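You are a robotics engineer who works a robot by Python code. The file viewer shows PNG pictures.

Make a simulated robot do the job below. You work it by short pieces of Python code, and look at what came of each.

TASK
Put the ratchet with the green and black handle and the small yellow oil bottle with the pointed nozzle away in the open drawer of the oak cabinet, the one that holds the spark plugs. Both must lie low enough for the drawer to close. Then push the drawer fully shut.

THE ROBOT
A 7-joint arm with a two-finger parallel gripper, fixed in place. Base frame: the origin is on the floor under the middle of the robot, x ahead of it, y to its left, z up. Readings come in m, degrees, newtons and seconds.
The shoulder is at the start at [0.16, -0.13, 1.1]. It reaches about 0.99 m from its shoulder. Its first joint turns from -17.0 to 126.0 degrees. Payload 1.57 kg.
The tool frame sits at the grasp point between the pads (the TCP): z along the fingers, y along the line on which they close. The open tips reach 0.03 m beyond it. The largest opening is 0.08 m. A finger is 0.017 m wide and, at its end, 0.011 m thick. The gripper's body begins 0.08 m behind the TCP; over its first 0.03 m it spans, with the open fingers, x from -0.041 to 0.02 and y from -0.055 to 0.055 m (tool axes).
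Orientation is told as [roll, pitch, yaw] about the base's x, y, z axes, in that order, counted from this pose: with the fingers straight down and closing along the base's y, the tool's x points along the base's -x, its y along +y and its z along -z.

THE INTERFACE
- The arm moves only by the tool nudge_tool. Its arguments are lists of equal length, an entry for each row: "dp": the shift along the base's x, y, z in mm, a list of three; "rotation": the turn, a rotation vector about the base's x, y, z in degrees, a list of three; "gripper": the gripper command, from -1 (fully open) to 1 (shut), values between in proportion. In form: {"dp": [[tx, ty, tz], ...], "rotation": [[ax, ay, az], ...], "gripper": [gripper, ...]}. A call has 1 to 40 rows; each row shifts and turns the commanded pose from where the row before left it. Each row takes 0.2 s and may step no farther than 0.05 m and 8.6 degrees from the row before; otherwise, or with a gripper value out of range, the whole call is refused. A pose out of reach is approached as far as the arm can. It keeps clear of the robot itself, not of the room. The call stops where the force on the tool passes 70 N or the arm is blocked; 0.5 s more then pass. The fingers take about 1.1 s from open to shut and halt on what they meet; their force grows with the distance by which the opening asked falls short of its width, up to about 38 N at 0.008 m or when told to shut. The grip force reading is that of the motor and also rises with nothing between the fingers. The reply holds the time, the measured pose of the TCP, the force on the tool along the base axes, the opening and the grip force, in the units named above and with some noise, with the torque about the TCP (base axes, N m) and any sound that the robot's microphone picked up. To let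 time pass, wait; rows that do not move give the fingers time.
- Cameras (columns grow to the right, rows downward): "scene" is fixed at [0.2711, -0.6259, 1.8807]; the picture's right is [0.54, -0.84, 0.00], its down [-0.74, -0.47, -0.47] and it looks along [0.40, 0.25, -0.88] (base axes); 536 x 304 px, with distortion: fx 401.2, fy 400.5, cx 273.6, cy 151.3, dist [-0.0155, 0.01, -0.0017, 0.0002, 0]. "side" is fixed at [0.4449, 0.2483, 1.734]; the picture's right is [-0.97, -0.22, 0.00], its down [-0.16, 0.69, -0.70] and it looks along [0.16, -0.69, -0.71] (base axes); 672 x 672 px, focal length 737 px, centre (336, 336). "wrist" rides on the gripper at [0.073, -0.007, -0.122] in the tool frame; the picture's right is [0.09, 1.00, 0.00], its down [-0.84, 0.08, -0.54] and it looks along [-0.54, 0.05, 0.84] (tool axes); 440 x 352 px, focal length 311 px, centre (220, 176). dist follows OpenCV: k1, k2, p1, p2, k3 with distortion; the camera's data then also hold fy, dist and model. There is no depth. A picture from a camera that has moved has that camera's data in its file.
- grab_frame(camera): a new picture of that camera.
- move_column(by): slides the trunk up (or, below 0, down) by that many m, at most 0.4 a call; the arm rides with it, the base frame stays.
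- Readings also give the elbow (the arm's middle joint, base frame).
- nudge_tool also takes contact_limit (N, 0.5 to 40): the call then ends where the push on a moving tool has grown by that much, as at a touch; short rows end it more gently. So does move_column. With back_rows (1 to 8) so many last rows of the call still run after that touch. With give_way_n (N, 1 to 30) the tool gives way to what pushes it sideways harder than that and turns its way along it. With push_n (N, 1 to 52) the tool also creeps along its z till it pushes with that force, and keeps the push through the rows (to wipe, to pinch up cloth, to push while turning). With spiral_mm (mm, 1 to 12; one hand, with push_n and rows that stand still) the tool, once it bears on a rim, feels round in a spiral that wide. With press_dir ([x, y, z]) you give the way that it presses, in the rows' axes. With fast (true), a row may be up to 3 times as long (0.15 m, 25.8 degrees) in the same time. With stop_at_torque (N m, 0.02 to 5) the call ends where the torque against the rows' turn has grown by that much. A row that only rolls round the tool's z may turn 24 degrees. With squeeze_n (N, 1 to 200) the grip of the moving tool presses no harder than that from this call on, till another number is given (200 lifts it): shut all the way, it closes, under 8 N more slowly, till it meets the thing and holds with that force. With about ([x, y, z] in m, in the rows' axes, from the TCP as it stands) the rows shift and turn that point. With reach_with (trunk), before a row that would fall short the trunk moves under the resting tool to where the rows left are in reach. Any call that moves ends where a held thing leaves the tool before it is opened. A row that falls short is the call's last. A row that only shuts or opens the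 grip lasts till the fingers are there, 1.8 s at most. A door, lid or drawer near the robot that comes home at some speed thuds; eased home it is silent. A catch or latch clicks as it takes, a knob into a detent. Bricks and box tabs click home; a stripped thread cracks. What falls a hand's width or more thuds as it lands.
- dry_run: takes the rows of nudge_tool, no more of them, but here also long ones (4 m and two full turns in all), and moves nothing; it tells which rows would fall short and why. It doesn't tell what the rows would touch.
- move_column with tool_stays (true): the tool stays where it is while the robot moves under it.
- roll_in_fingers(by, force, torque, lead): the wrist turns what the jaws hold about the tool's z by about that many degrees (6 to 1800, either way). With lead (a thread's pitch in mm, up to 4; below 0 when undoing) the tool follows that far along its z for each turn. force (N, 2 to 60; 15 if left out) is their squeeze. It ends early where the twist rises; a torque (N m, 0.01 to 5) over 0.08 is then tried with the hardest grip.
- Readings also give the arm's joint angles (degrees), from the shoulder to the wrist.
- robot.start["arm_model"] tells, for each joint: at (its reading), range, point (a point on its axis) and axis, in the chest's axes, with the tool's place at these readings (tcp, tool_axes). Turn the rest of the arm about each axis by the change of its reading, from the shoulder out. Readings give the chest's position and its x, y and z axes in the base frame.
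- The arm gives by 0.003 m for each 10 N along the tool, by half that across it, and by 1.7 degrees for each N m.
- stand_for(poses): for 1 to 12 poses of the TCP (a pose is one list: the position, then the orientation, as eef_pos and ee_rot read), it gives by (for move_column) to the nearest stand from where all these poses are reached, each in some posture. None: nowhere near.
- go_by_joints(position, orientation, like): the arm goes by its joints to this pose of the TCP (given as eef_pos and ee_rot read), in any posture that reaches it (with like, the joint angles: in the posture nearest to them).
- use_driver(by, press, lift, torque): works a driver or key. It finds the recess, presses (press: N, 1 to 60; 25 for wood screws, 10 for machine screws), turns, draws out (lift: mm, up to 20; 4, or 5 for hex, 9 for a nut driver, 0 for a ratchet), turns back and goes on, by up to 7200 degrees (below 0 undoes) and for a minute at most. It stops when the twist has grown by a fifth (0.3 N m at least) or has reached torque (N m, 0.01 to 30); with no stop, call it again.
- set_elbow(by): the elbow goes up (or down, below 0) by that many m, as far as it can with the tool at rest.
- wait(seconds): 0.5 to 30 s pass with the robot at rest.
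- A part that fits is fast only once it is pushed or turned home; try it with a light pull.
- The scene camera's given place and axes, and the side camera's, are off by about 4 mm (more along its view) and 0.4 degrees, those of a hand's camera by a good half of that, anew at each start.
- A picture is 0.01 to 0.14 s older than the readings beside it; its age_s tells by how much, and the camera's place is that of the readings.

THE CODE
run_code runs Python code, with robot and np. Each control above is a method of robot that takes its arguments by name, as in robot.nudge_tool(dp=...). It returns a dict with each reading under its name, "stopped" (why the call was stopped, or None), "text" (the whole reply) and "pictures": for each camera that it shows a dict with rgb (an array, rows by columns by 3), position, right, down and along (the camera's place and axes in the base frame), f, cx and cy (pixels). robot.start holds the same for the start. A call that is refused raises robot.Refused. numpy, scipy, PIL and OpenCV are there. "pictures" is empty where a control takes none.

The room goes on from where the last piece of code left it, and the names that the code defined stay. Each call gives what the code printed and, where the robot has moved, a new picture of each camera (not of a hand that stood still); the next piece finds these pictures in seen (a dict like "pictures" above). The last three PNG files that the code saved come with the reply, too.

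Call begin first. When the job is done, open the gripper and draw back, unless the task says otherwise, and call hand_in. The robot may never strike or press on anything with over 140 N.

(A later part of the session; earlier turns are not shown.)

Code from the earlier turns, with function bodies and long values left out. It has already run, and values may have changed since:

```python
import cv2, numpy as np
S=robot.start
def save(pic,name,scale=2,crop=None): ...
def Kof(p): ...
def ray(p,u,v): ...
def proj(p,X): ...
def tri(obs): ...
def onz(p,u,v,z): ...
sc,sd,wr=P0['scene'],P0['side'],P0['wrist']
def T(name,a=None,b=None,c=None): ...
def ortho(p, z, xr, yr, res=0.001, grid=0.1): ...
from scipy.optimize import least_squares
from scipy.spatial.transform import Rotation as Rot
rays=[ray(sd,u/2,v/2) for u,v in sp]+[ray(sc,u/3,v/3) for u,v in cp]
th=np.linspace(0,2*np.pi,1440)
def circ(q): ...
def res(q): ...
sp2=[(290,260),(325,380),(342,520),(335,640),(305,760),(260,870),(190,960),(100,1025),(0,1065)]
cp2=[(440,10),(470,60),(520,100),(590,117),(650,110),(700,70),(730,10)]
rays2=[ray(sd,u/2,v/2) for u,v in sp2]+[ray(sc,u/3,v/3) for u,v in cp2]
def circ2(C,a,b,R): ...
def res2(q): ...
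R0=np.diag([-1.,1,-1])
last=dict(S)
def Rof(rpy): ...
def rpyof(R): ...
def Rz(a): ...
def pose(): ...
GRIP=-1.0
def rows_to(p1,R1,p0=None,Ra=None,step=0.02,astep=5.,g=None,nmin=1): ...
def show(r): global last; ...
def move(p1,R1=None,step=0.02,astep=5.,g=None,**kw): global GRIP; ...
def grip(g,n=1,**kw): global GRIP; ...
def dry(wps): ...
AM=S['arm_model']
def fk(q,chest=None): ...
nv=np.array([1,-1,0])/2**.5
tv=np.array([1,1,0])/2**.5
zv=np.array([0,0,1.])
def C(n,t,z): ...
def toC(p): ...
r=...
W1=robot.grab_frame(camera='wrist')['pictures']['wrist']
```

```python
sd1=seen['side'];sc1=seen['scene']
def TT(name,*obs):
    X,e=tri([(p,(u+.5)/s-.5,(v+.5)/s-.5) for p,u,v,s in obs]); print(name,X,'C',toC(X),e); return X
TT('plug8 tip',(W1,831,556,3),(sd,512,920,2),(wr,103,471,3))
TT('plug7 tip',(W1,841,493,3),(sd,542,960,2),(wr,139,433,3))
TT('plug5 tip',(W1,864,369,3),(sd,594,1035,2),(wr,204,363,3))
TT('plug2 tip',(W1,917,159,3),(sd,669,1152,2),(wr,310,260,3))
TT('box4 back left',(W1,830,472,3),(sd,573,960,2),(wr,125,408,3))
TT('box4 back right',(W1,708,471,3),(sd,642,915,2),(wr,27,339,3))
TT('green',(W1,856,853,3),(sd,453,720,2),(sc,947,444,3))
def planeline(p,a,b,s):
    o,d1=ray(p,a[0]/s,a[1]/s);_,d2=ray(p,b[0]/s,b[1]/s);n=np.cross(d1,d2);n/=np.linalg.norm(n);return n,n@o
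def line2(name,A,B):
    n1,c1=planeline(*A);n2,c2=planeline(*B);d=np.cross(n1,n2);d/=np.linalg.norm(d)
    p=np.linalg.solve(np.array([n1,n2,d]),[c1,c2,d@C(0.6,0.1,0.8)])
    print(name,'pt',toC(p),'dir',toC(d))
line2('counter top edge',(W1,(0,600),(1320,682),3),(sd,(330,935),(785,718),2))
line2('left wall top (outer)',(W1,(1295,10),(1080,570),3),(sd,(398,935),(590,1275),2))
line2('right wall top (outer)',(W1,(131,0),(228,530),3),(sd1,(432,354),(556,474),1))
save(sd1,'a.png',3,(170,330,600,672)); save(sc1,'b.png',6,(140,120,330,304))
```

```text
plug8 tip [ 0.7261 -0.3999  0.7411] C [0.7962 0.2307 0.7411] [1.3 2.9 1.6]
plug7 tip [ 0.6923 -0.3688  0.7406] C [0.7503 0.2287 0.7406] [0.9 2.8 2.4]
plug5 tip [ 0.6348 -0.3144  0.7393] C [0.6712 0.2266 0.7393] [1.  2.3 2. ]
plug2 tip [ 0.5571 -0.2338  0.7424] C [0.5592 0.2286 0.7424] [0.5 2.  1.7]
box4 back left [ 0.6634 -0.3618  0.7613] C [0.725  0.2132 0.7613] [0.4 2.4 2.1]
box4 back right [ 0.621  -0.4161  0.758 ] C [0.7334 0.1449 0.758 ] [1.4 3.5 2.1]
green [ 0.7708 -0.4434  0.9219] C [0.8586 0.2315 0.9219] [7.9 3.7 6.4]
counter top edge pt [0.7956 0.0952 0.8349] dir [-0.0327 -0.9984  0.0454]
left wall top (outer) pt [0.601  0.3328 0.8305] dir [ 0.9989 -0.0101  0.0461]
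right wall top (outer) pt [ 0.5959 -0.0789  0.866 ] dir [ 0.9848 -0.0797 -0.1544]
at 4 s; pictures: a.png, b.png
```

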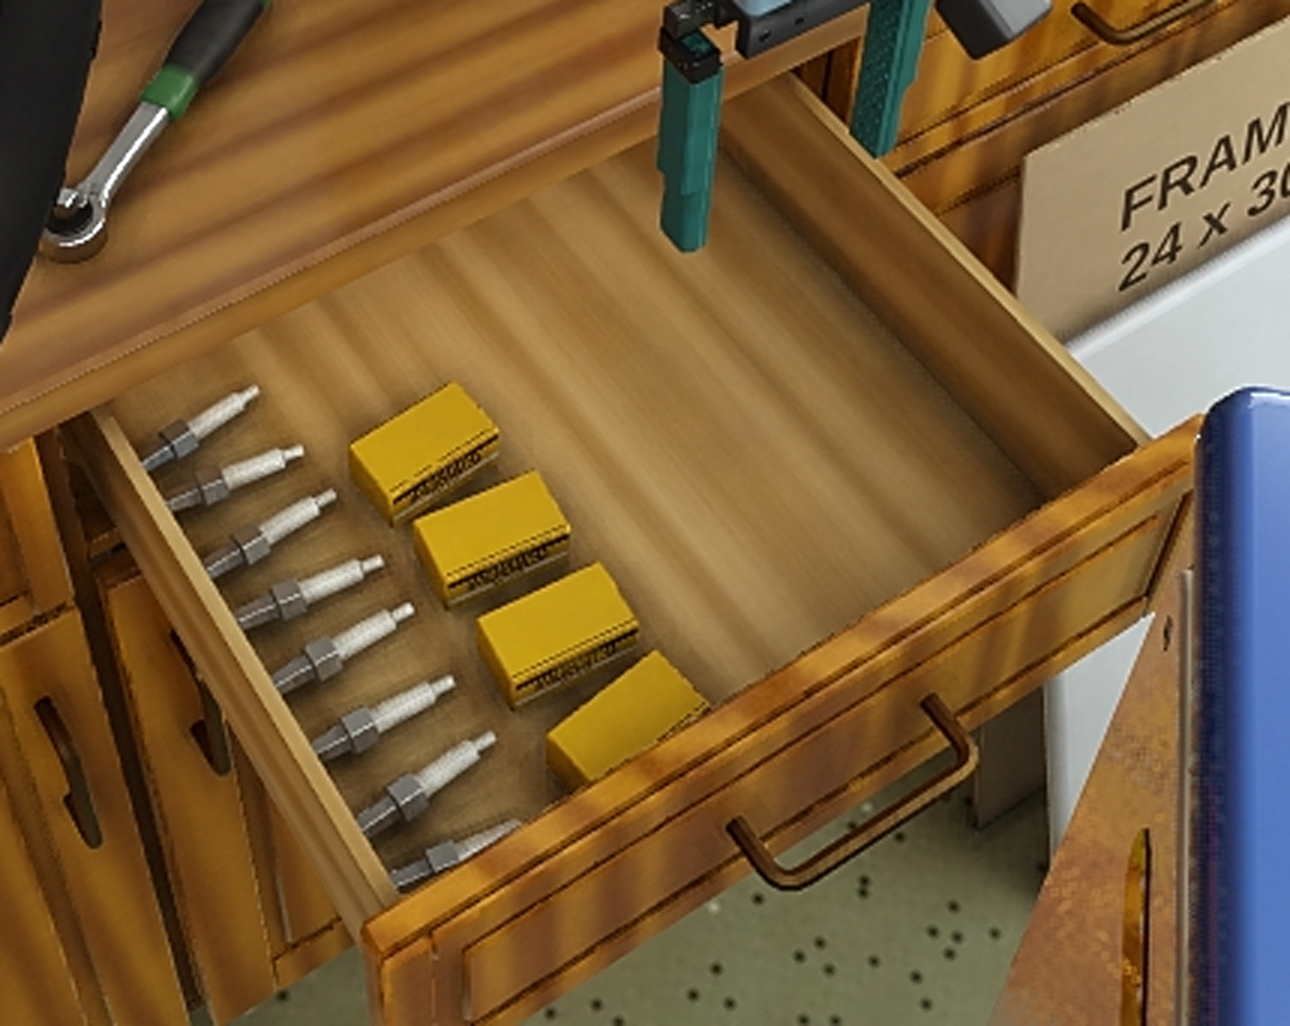

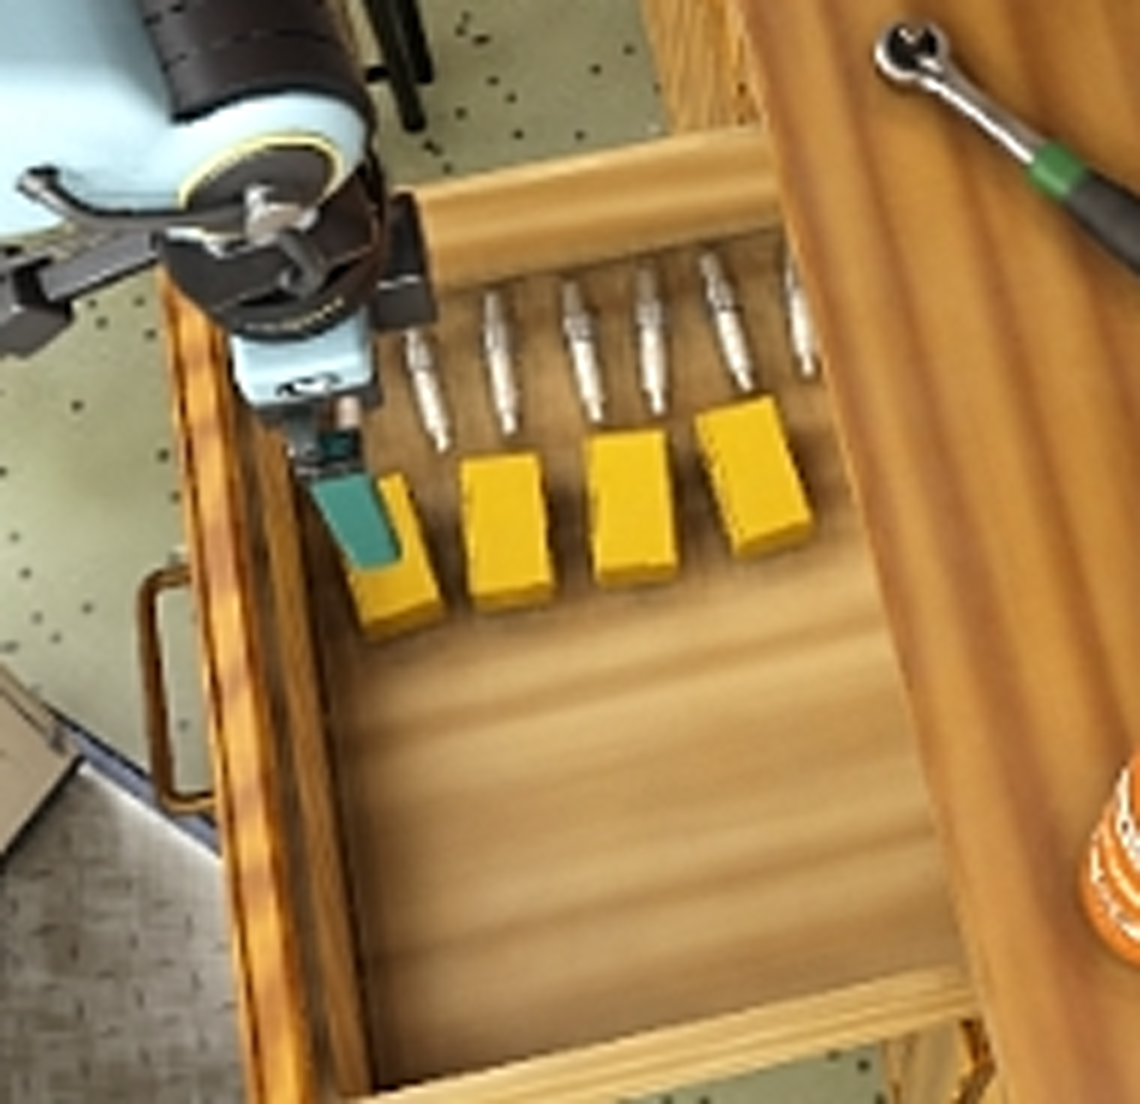

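```python
move([0.62,-0.43,1.01],Rof([0,0,-101]))
W2=robot.grab_frame(camera='wrist')['pictures']['wrist']
move([0.70,-0.45,1.0],Rof([0,0,-101]))
W3=robot.grab_frame(camera='wrist')['pictures']['wrist']
print(fk(last['joint angles'])[0])
save(W2,'a.png',3);save(W3,'b.png',3)
```

```text
t 6.7 pos [0.6215, -0.4277, 1.0093] rot [-0.1, -0.2, -101.1] F [0.2, -0.1, 0.3] T [-0.01, -0.03, -0.03] w 0.0798 gf 0.1 
  q [24.1, 31.8, -12.2, 96.5, 7.8, 52.5, 61.9] elbow [0.3805, -0.2379, 1.4231] chest z 1.1 stopped None
  >> ["joints allow a turn about the tool's z of: [150.0, -290.0]"]
t 8.7 pos [0.6978, -0.4524, 1.0013] rot [-0.1, -0.2, -101.1] F [-0.6, 0.5, 0.1] T [0.06, -0.01, 0.02] w 0.0798 gf 0.0 
  q [23.8, 42.4, -11.5, 78.4, 8.7, 60.1, 64.4] elbow [0.4324, -0.259, 1.3733] chest z 1.1 stopped None
  >> ["joints allow a turn about the tool's z of: [130.0, -270.0]"]
[[ 0.1607 -0.1296  1.0004]
 [ 0.1607 -0.1296  1.1004]
 [ 0.2353 -0.1625  1.1896]
 [ 0.4319 -0.2578  1.3721]
 [ 0.5302 -0.3238  1.3485]
 [ 0.6988 -0.45    1.2273]
 [ 0.6986 -0.4501  1.1573]
 [ 0.6983 -0.4505  1.0023]]
at 9 s; pictures: scene, wrist, side, a.png, b.png
```

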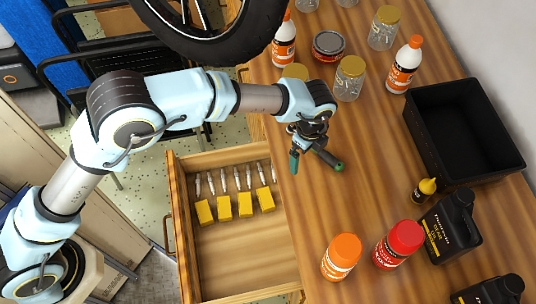

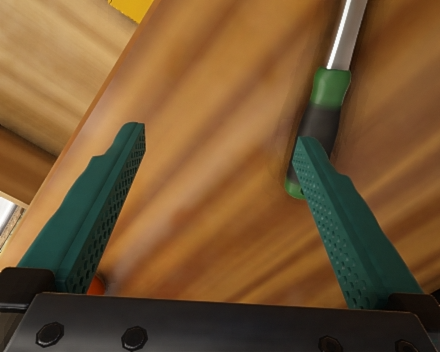

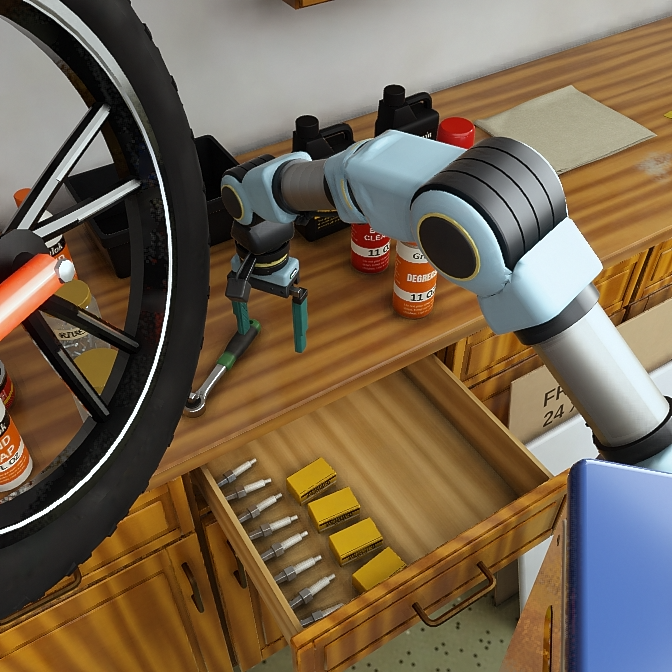

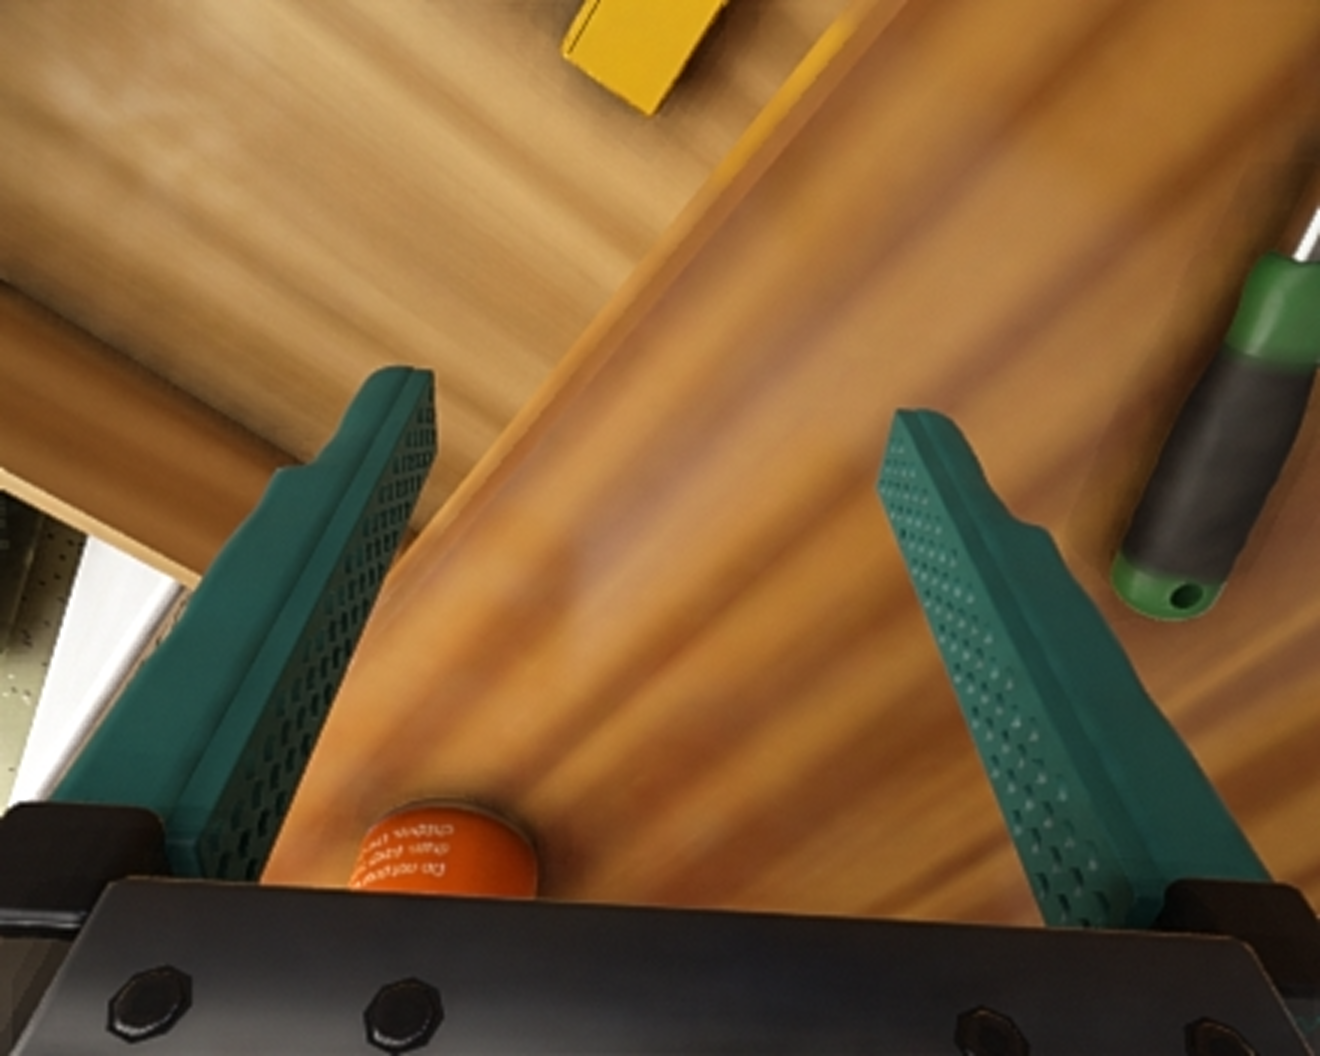

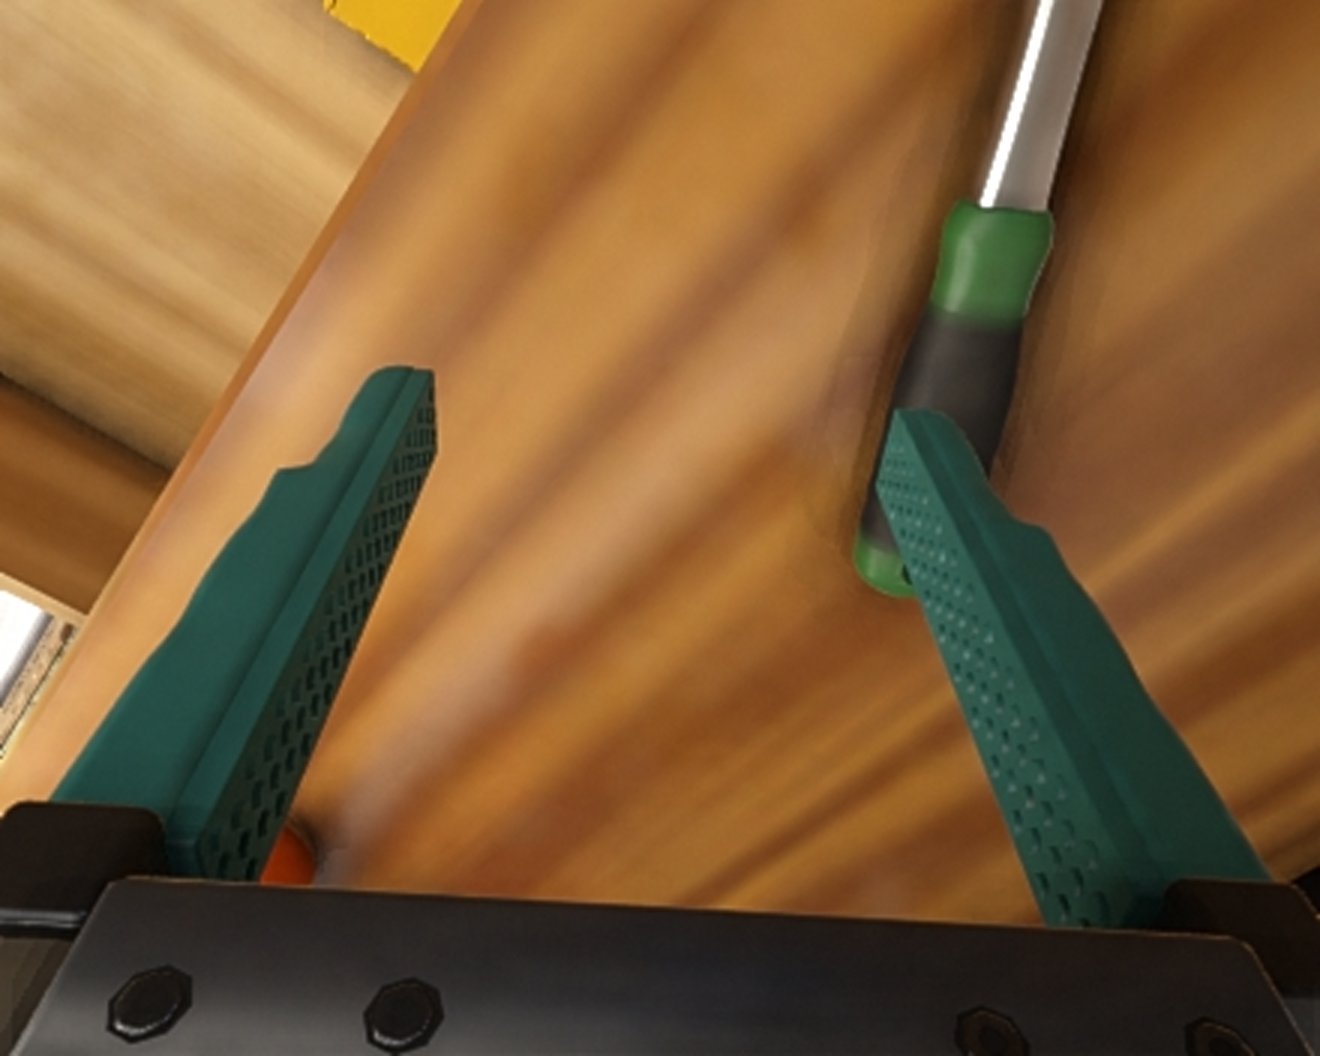

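```python
move([0.766,-0.455,0.99],Rof([0,0,-101]),step=0.012)
W4=robot.grab_frame(camera='wrist')['pictures']['wrist']
save(W4,'a.png',3)
```

```text
t 10.4 pos [0.766, -0.4538, 0.9906] rot [0.1, 0.2, -101.1] F [0.0, 0.5, -0.7] T [0.0, 0.01, -0.01] w 0.0798 gf 0.0 
  q [23.0, 52.5, -10.9, 60.4, 9.5, 67.8, 67.8] elbow [0.475, -0.2715, 1.317] chest z 1.1 stopped None
  >> ["joints allow a turn about the tool's z of: [120.0, -270.0]"]
at 10 s; pictures: scene, wrist, side, a.png
```

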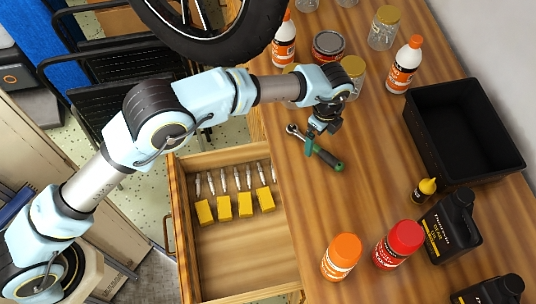

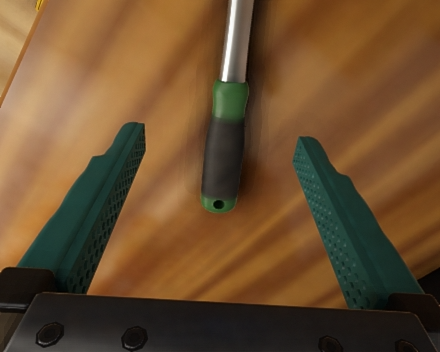

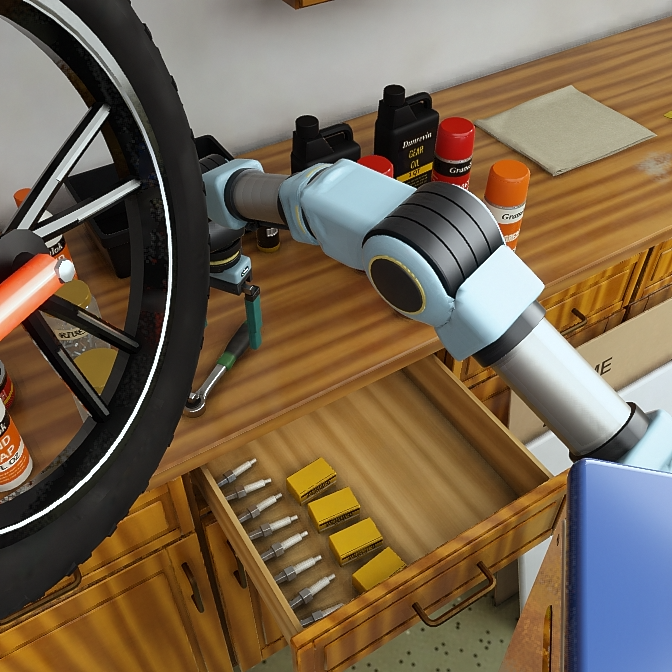

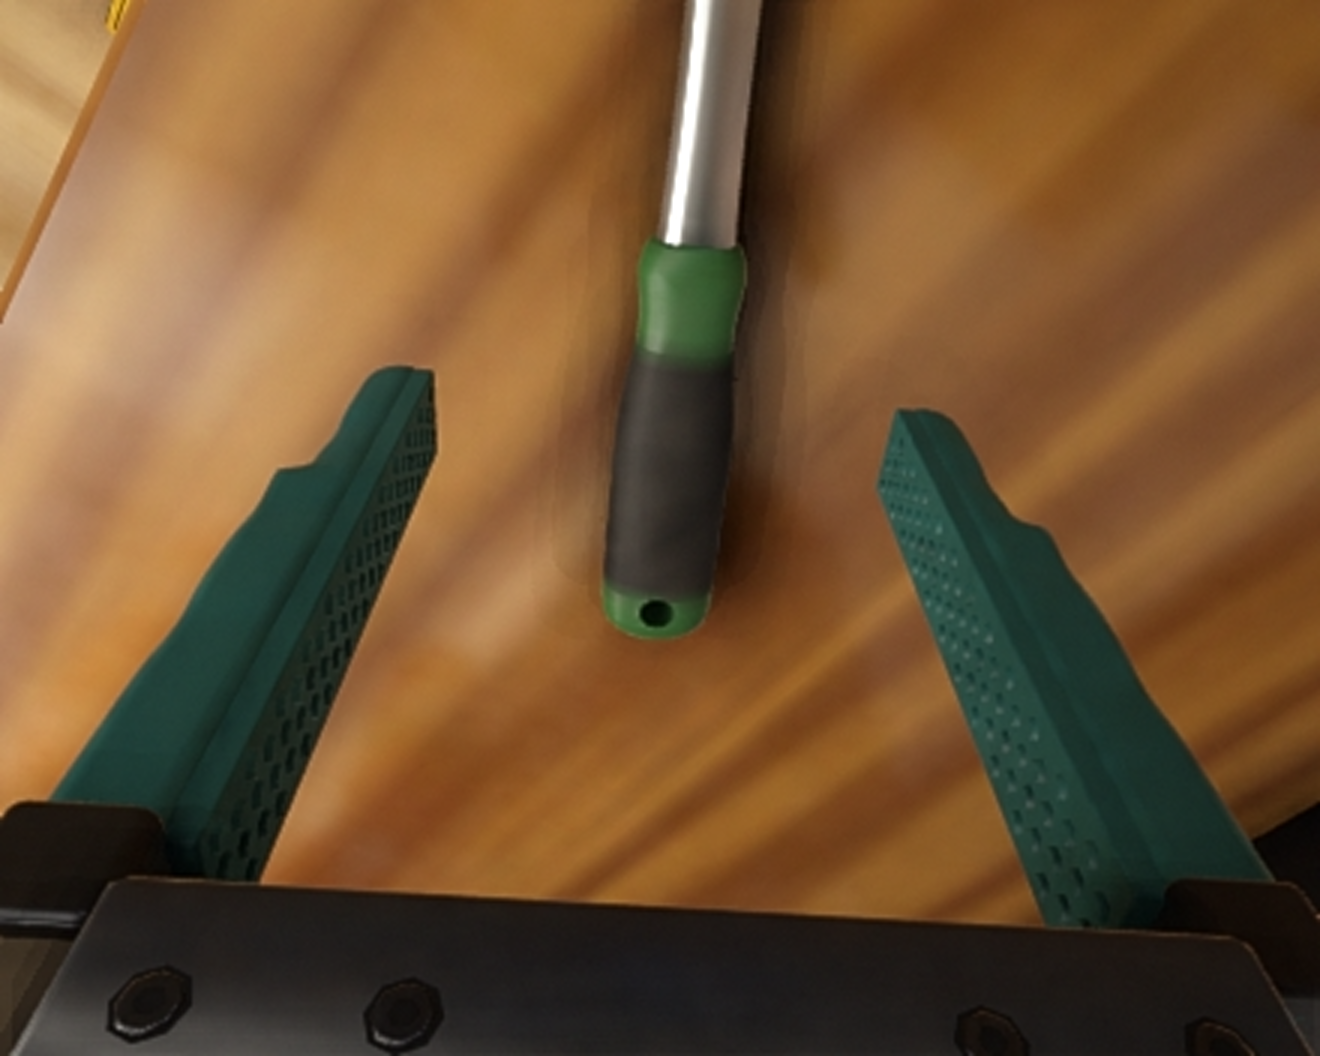

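```python
TT('hole',(W4,656,613,3),(W2,1186,597,3))
TT('hole all',(W4,656,613,3),(W2,1186,597,3),(sc,1018,495,3),(sd,503,645,2))
TT('collar boundary centre',(W4,685,360,3),(W3,976,322,3),(W2,1270,362,3))
TT('collar front centre',(W4,699,247,3),(W3,1010,208,3))
for u,v in [(722,0),(692,270),(675,440),(657,600)]:
    print(onz(W4,u/3,v/3,0.925))
print('width',np.linalg.norm(onz(W4,613/3,460/3,0.925)-onz(W4,730/3,470/3,0.925)))
# finger tip check
p,R=pose()
for sy in (-0.04,0.04):
    for sx in (-0.0085,0.0085):
        print(sy,sx,proj(W4,p+R@np.array([sx,sy,0.03]))*3)
```

```text
hole [ 0.7577 -0.5281  0.9242] C [0.9092 0.1623 0.9242] [0.3 0.3]
hole all [ 0.7565 -0.5209  0.9337] C [0.9032 0.1666 0.9337] [2.  4.1 2.8 1. ]
collar boundary centre [ 0.7711 -0.4649  0.9126] C [0.874  0.2166 0.9126] [1.  0.4 1.1]
collar front centre [ 0.776  -0.4393  0.9151] C [0.8594 0.2381 0.9151] [0.6 0.6]
[ 0.7835 -0.3948  0.925 ]
[ 0.7743 -0.4418  0.925 ]
[ 0.7673 -0.4798  0.925 ]
[ 0.7586 -0.5241  0.925 ]
width 0.02687536179493481
-0.04 -0.0085 [[432.4166 426.7037]]
-0.04 0.0085 [[428.3962 337.5033]]
0.04 -0.0085 [[869.1168 462.5235]]
0.04 0.0085 [[889.8269 377.4988]]
at 10 s; pictures: none, as the robot has not moved
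```

```python
Rr=Rof([0,0,-101])
move([0.7725,-0.452,0.965],Rr,step=0.008,g=-0.4)
r=move([0.7725,-0.452,0.928],Rr,step=0.002,contact_limit=4)
```

```text
t 11.4 pos [0.7726, -0.4526, 0.964] rot [0.1, 0.2, -100.6] F [-0.1, -0.2, -0.4] T [0.02, 0.01, 0.01] w 0.056 gf 0.0 
  q [22.8, 54.9, -10.6, 59.8, 9.6, 66.1, 67.7] elbow [0.4815, -0.2731, 1.3006] chest z 1.1 stopped None
  >> ["joints allow a turn about the tool's z of: [120.0, -270.0]"]
t 15.4 pos [0.7732, -0.451, 0.9303] rot [-0.3, 0.1, -101.0] F [-0.4, 1.7, 2.3] T [0.05, -0.1, 0.08] w 0.0558 gf 0.1 
  q [22.7, 57.2, -10.5, 60.9, 9.9, 62.8, 67.9] elbow [0.4882, -0.2766, 1.2882] chest z 1.1001 stopped None
  >> ["joints allow a turn about the tool's z of: [120.0, -270.0]"]
at 15 s; pictures: scene, wrist, side
```

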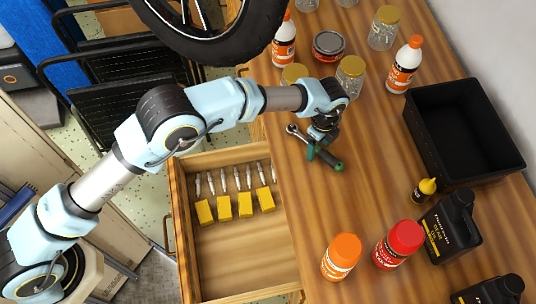

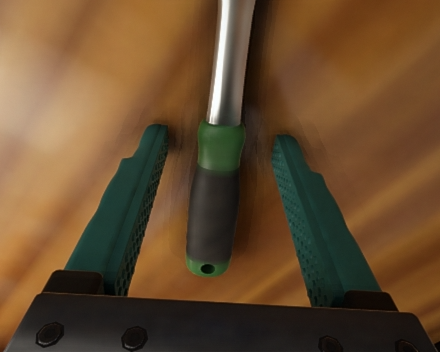

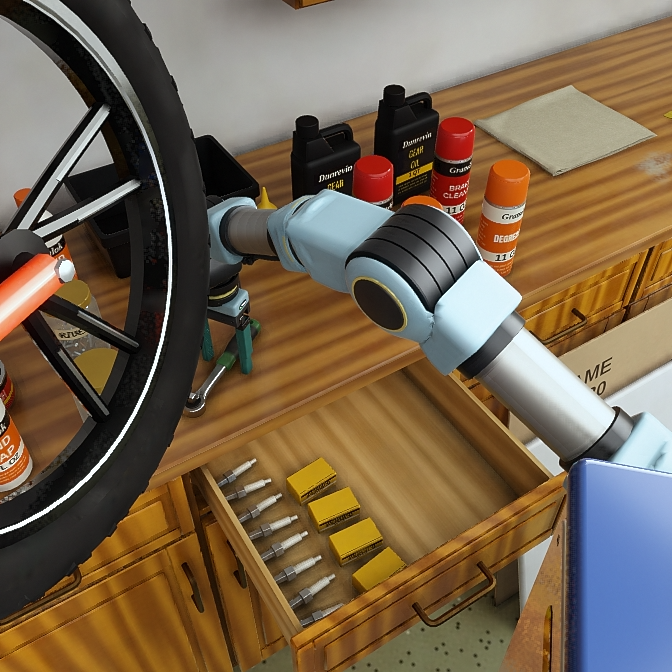

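```python
show(robot.wait(seconds=0.6))
W5a=robot.grab_frame(camera='wrist')['pictures']['wrist']
show(robot.nudge_tool(dp=[[0,0,1.5],[0,0,1.5],[0,0,0],[0,0,0],[0,0,0]],rotation=[[0,0,0]]*5,gripper=[GRIP]*5))
W5=robot.grab_frame(camera='wrist')['pictures']['wrist']
save(W5,'a.png',3)
```

```text
t 16.0 pos [0.7731, -0.4511, 0.9303] rot [-0.1, 0.1, -100.8] F [-0.2, 2.2, 2.3] T [0.03, -0.11, 0.06] w 0.0558 gf 0.0 
  q [22.7, 57.2, -10.4, 61.0, 9.9, 62.7, 67.8] elbow [0.4882, -0.2766, 1.2882] chest z 1.1 stopped None
  >> ['mean force: [-0.2, 1.82, 2.12]']
t 17.1 pos [0.7717, -0.4534, 0.9309] rot [-0.3, 0.1, -100.9] F [0.0, 1.1, -0.6] T [0.04, -0.02, 0.05] w 0.0559 gf 0.1 
  q [22.7, 57.1, -10.5, 60.9, 9.8, 63.0, 68.0] elbow [0.4888, -0.2747, 1.2874] chest z 1.1 stopped None
  >> ['mean force: [0.11, -0.12, 0.03]', "joints allow a turn about the tool's z of: [120.0, -270.0]"]
at 17 s; pictures: scene, wrist, side, a.png
```

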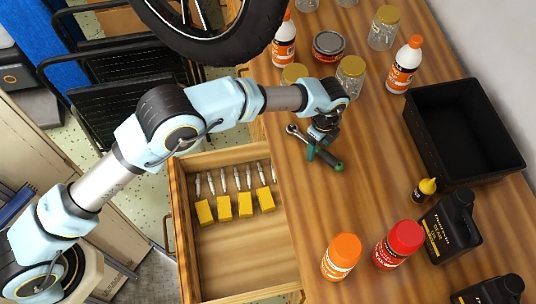

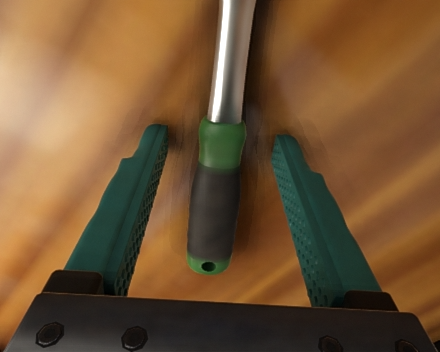

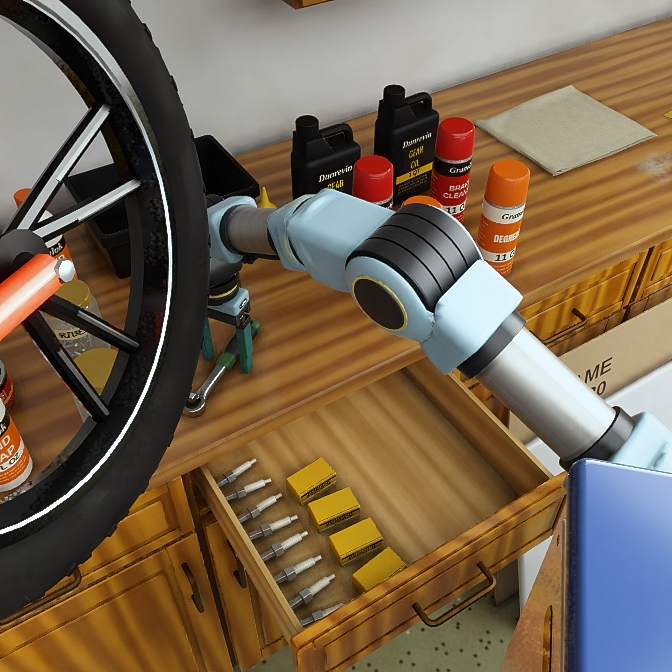

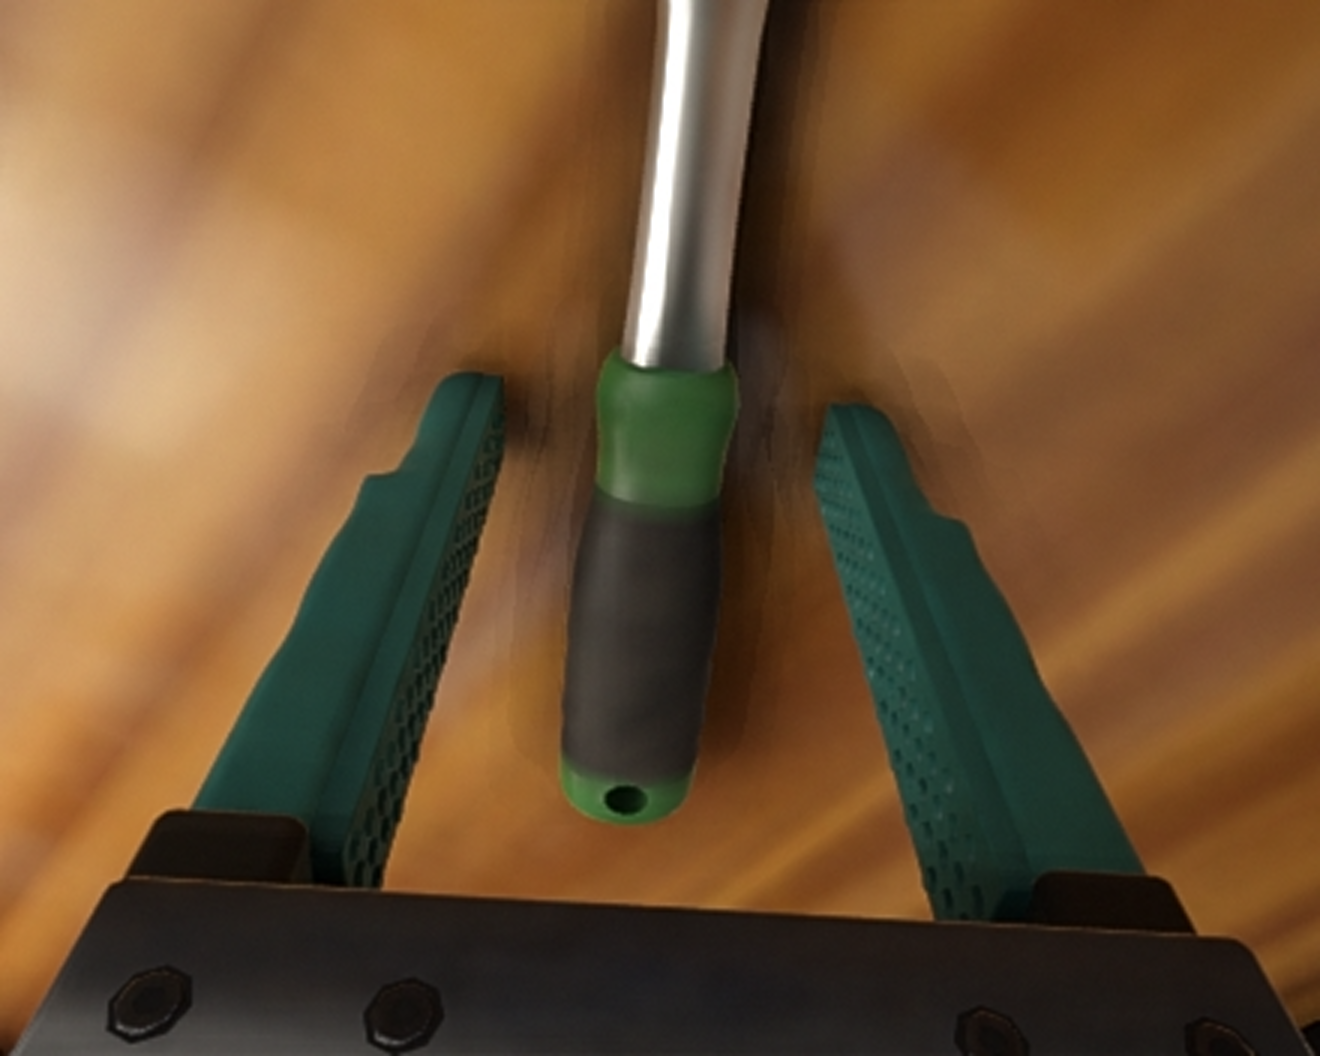

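```python
def rel(d,n=1,rot=(0,0,0),still=0,**kw):
    d=np.array(d,float)*1000/n; rot=np.array(rot,float)/n
    return show(robot.nudge_tool(dp=[list(map(float,d))]*n+[[0,0,0]]*still,rotation=[list(map(float,rot))]*n+[[0,0,0]]*still,gripper=[float(GRIP)]*(n+still),**kw))
rel([0,0,0.002])
grip(1.0,n=4)
rel([0,0,0.015],n=5,still=3)
rel([0,0,0.035],n=5,still=3)
```

```text
t 17.6 pos [0.7736, -0.4524, 0.9334] rot [-0.3, 0.1, -100.9] F [0.7, 1.3, -0.5] T [0.0, 0.0, -0.01] w 0.0559 gf 0.1 
  q [22.7, 57.1, -10.6, 60.6, 9.8, 63.3, 68.0] elbow [0.4888, -0.2747, 1.2874] chest z 1.1 stopped None
  >> ["joints allow a turn about the tool's z of: [120.0, -270.0]"]
t 19.2 pos [0.7734, -0.4519, 0.9335] rot [-0.4, -0.1, -100.9] F [-0.1, -0.7, 0.4] T [-0.1, 0.03, 0.01] w 0.0221 gf 37.5 
  q [22.6, 57.0, -10.6, 60.7, 9.8, 63.4, 68.0] elbow [0.4888, -0.2747, 1.2874] chest z 1.1 stopped None
  >> ['mean force: [-0.02, -0.51, 0.11]', "joints allow a turn about the tool's z of: [120.0, -270.0]"]
t 20.9 pos [0.7723, -0.4532, 0.948] rot [-0.4, -0.3, -100.9] F [-0.4, 0.2, -2.9] T [-0.1, 0.03, 0.02] w 0.0221 gf 38.4 
  q [22.6, 56.0, -10.8, 60.5, 9.6, 64.6, 68.1] elbow [0.486, -0.2708, 1.2968] chest z 1.1 stopped None
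  >> ['mean force: [0.0, -0.17, -2.42]', "joints allow a turn about the tool's z of: [120.0, -270.0]"]
t 22.6 pos [0.772, -0.452, 0.9816] rot [-0.4, -0.3, -100.9] F [-0.2, 0.2, -2.4] T [-0.09, 0.03, -0.01] w 0.0221 gf 38.0 
  q [22.5, 54.1, -11.0, 58.5, 9.3, 68.5, 68.4] elbow [0.4793, -0.2689, 1.3043] chest z 1.1 stopped None
  >> ['mean force: [-0.26, 0.34, -2.04]', "joints allow a turn about the tool's z of: [120.0, -270.0]"]
at 23 s; pictures: scene, wrist, side
```

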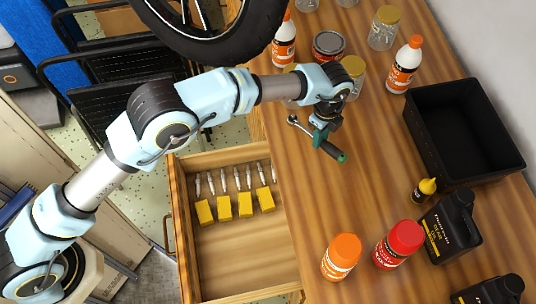

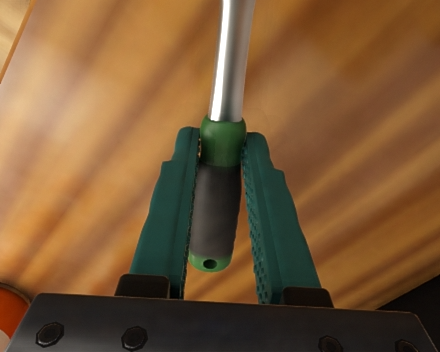

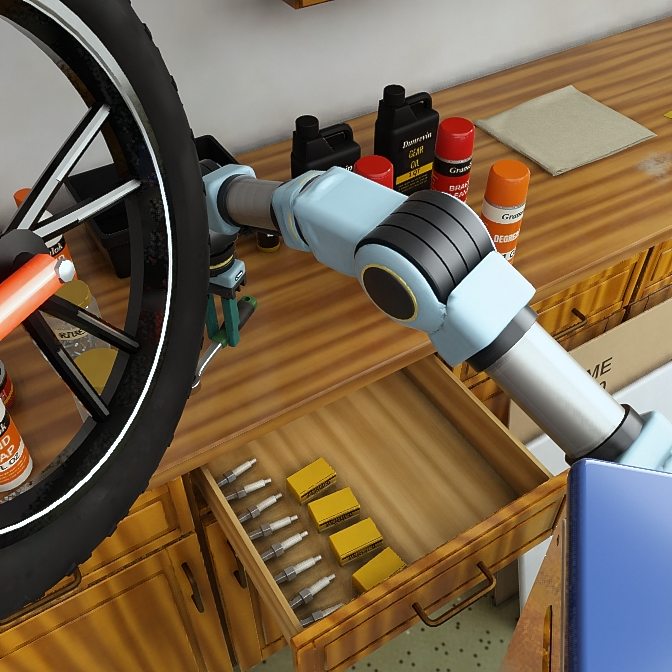

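```python
for W,pts in ((W1,[(0,600),(400,628),(900,660),(1320,682)]),(W2,[(905,0),(640,300),(265,880)]),(W3,[(485,0),(260,360),(0,770)])):
    print([toC(onz(W,u/3,v/3,0.90)).round(3) for u,v in pts])
print('floor right wall',[toC(onz(W1,u/3,v/3,0.73)).round(3) for u,v in [(255,20),(310,440)]],[toC(onz(W2,u/3,v/3,0.73)).round(3) for u,v in [(0,280),(290,465)]])
move([0.66,-0.44,0.985],Rof([0,0,-90]),step=0.012,astep=3)
move(C(0.625,0.095,0.975),Rof([0,0,-45]),step=0.012,astep=3)
W6=robot.grab_frame(camera='wrist')['pictures']['wrist']
save(W6,'a.png',3)
```

```text
[array([ 0.743, -0.166,  0.9  ]), array([0.744, 0.004, 0.9  ]), array([0.744, 0.227, 0.9  ]), array([0.741, 0.424, 0.9  ])]
[array([0.746, 0.215, 0.9  ]), array([0.743, 0.126, 0.9  ]), array([ 0.775, -0.151,  0.9  ])]
[array([0.748, 0.197, 0.9  ]), array([0.747, 0.094, 0.9  ]), array([ 0.746, -0.101,  0.9  ])]
floor right wall [array([ 0.528, -0.088,  0.73 ]), array([ 0.747, -0.087,  0.73 ])] [array([ 0.555, -0.093,  0.73 ]), array([ 0.696, -0.097,  0.73 ])]
t 25.1 pos [0.6608, -0.4402, 0.9861] rot [0.1, 0.4, -90.4] F [0.0, 0.3, -2.7] T [-0.1, 0.01, -0.01] w 0.0221 gf 37.6 
  q [26.1, 38.2, -8.8, 88.6, 7.4, 53.9, 52.8] elbow [0.4094, -0.2578, 1.3971] chest z 1.1 stopped None
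  >> ["joints allow a turn about the tool's z of: [150.0, -270.0]"]
t 28.7 pos [0.5094, -0.3751, 0.9748] rot [0.2, -0.1, -44.6] F [0.3, -0.1, -1.5] T [-0.07, -0.09, 0.01] w 0.0221 gf 37.6 
  q [36.4, 20.9, 1.4, 122.1, -0.4, 36.9, 9.9] elbow [0.3061, -0.2347, 1.4645] chest z 1.1 stopped None
  >> ["joints allow a turn about the tool's z of: [200.0, -240.0]"]
at 29 s; pictures: scene, wrist, side, a.png
```

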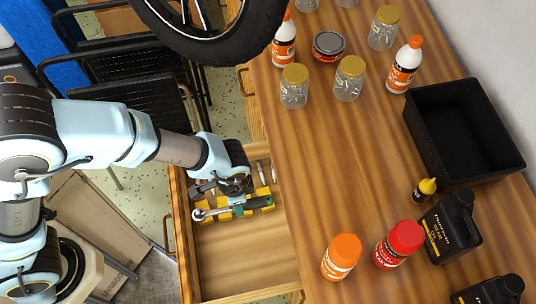

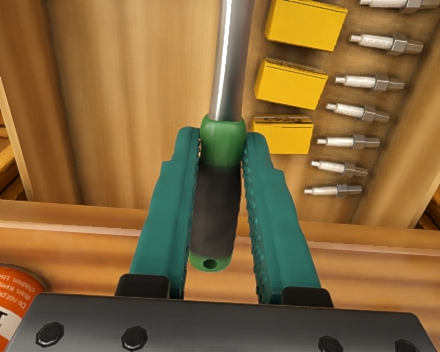

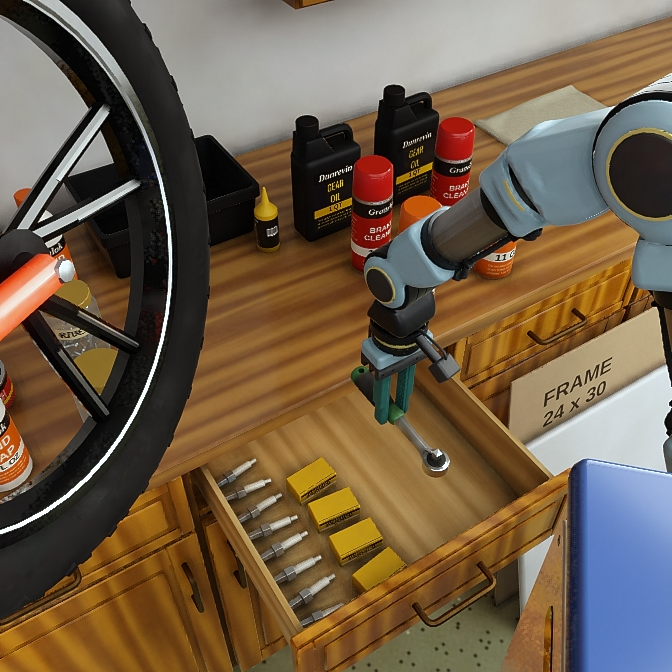

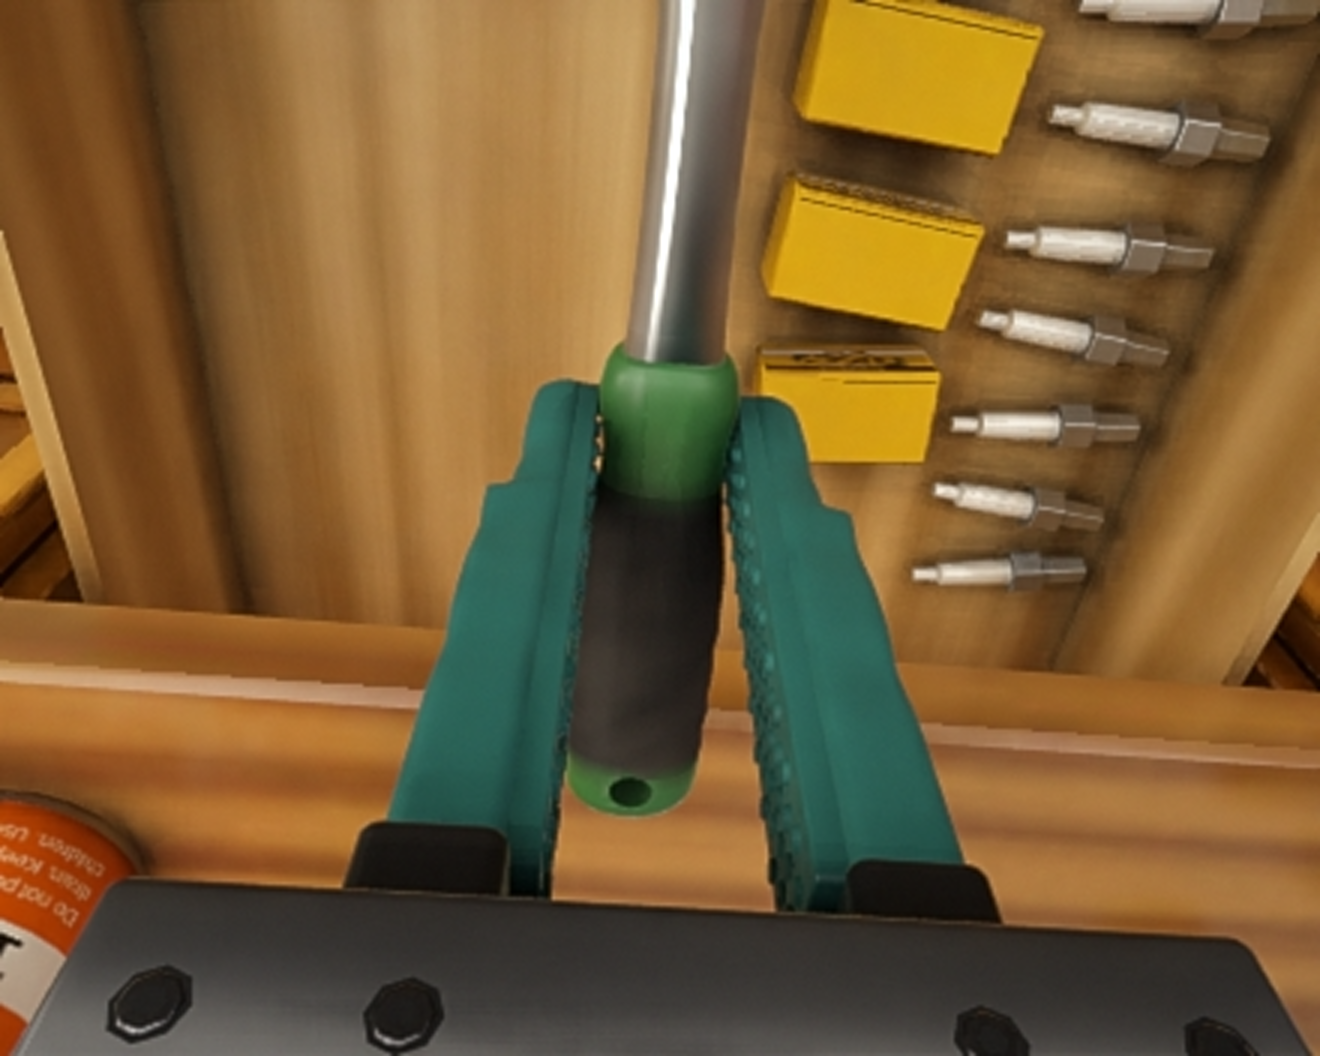

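```python
s_,c_=seen['side'],seen['scene']
TT('head',(s_,436,462,1),(c_,198,215,1))
TT('end',(s_,359,374,1),(c_,268,199,1))
print('inner front-left corner',toC(onz(W1,1272/3,12/3,0.83)))
TT('inner corner',(W1,1272,12,3),(sc,538,478,3))
print('front wall bottom (scene)',[toC(onz(sc,u/3,v/3,0.74)).round(3) for u,v in [(560,520),(607,895)]])
TT('plug8',(W1,831,556,3),(W6,913,574,3),(wr,103,471,3))
TT('plug5',(W1,864,369,3),(W6,980,318,3),(wr,204,363,3))
TT('box3 corner',(W1,709,355,3),(W6,768,295,3),(wr,78,264,3))
move(C(0.632,0.092,0.90),Rof([0,0,-45]),step=0.01)
```

```text
head [ 0.4426 -0.3025  0.9663] C [0.5269 0.099  0.9663] [0.1 0.1]
end [ 0.5656 -0.4221  0.9701] C [0.6984 0.1015 0.9701] [0.1 0.1]
inner front-left corner [0.4821 0.3227 0.83  ]
inner corner [ 0.5705 -0.1096  0.8353] C [0.4809 0.3259 0.8353] [5.9 5.9]
front wall bottom (scene) [array([0.484, 0.33 , 0.74 ]), array([ 0.481, -0.052,  0.74 ])]
plug8 [ 0.7263 -0.399   0.7402] C [0.7957 0.2314 0.7402] [0.6 1.  0.5]
plug5 [ 0.636  -0.3138  0.7367] C [0.6716 0.2279 0.7367] [1.2 1.2 0.3]
box3 corner [ 0.5683 -0.3719  0.7536] C [0.6648 0.1389 0.7536] [1.3 1.3 0. ]
t 30.6 pos [0.5111, -0.3795, 0.9015] rot [-0.1, 0.0, -45.1] F [-0.6, -1.2, -2.1] T [-0.1, -0.08, 0.03] w 0.0221 gf 37.8 
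  q [36.0, 30.0, 0.6, 123.3, -1.0, 26.5, 10.6] elbow [0.3482, -0.2664, 1.4265] chest z 1.1 stopped None
  >> ["joints allow a turn about the tool's z of: [220.0, -240.0]"]
at 31 s; pictures: scene, wrist, side
```

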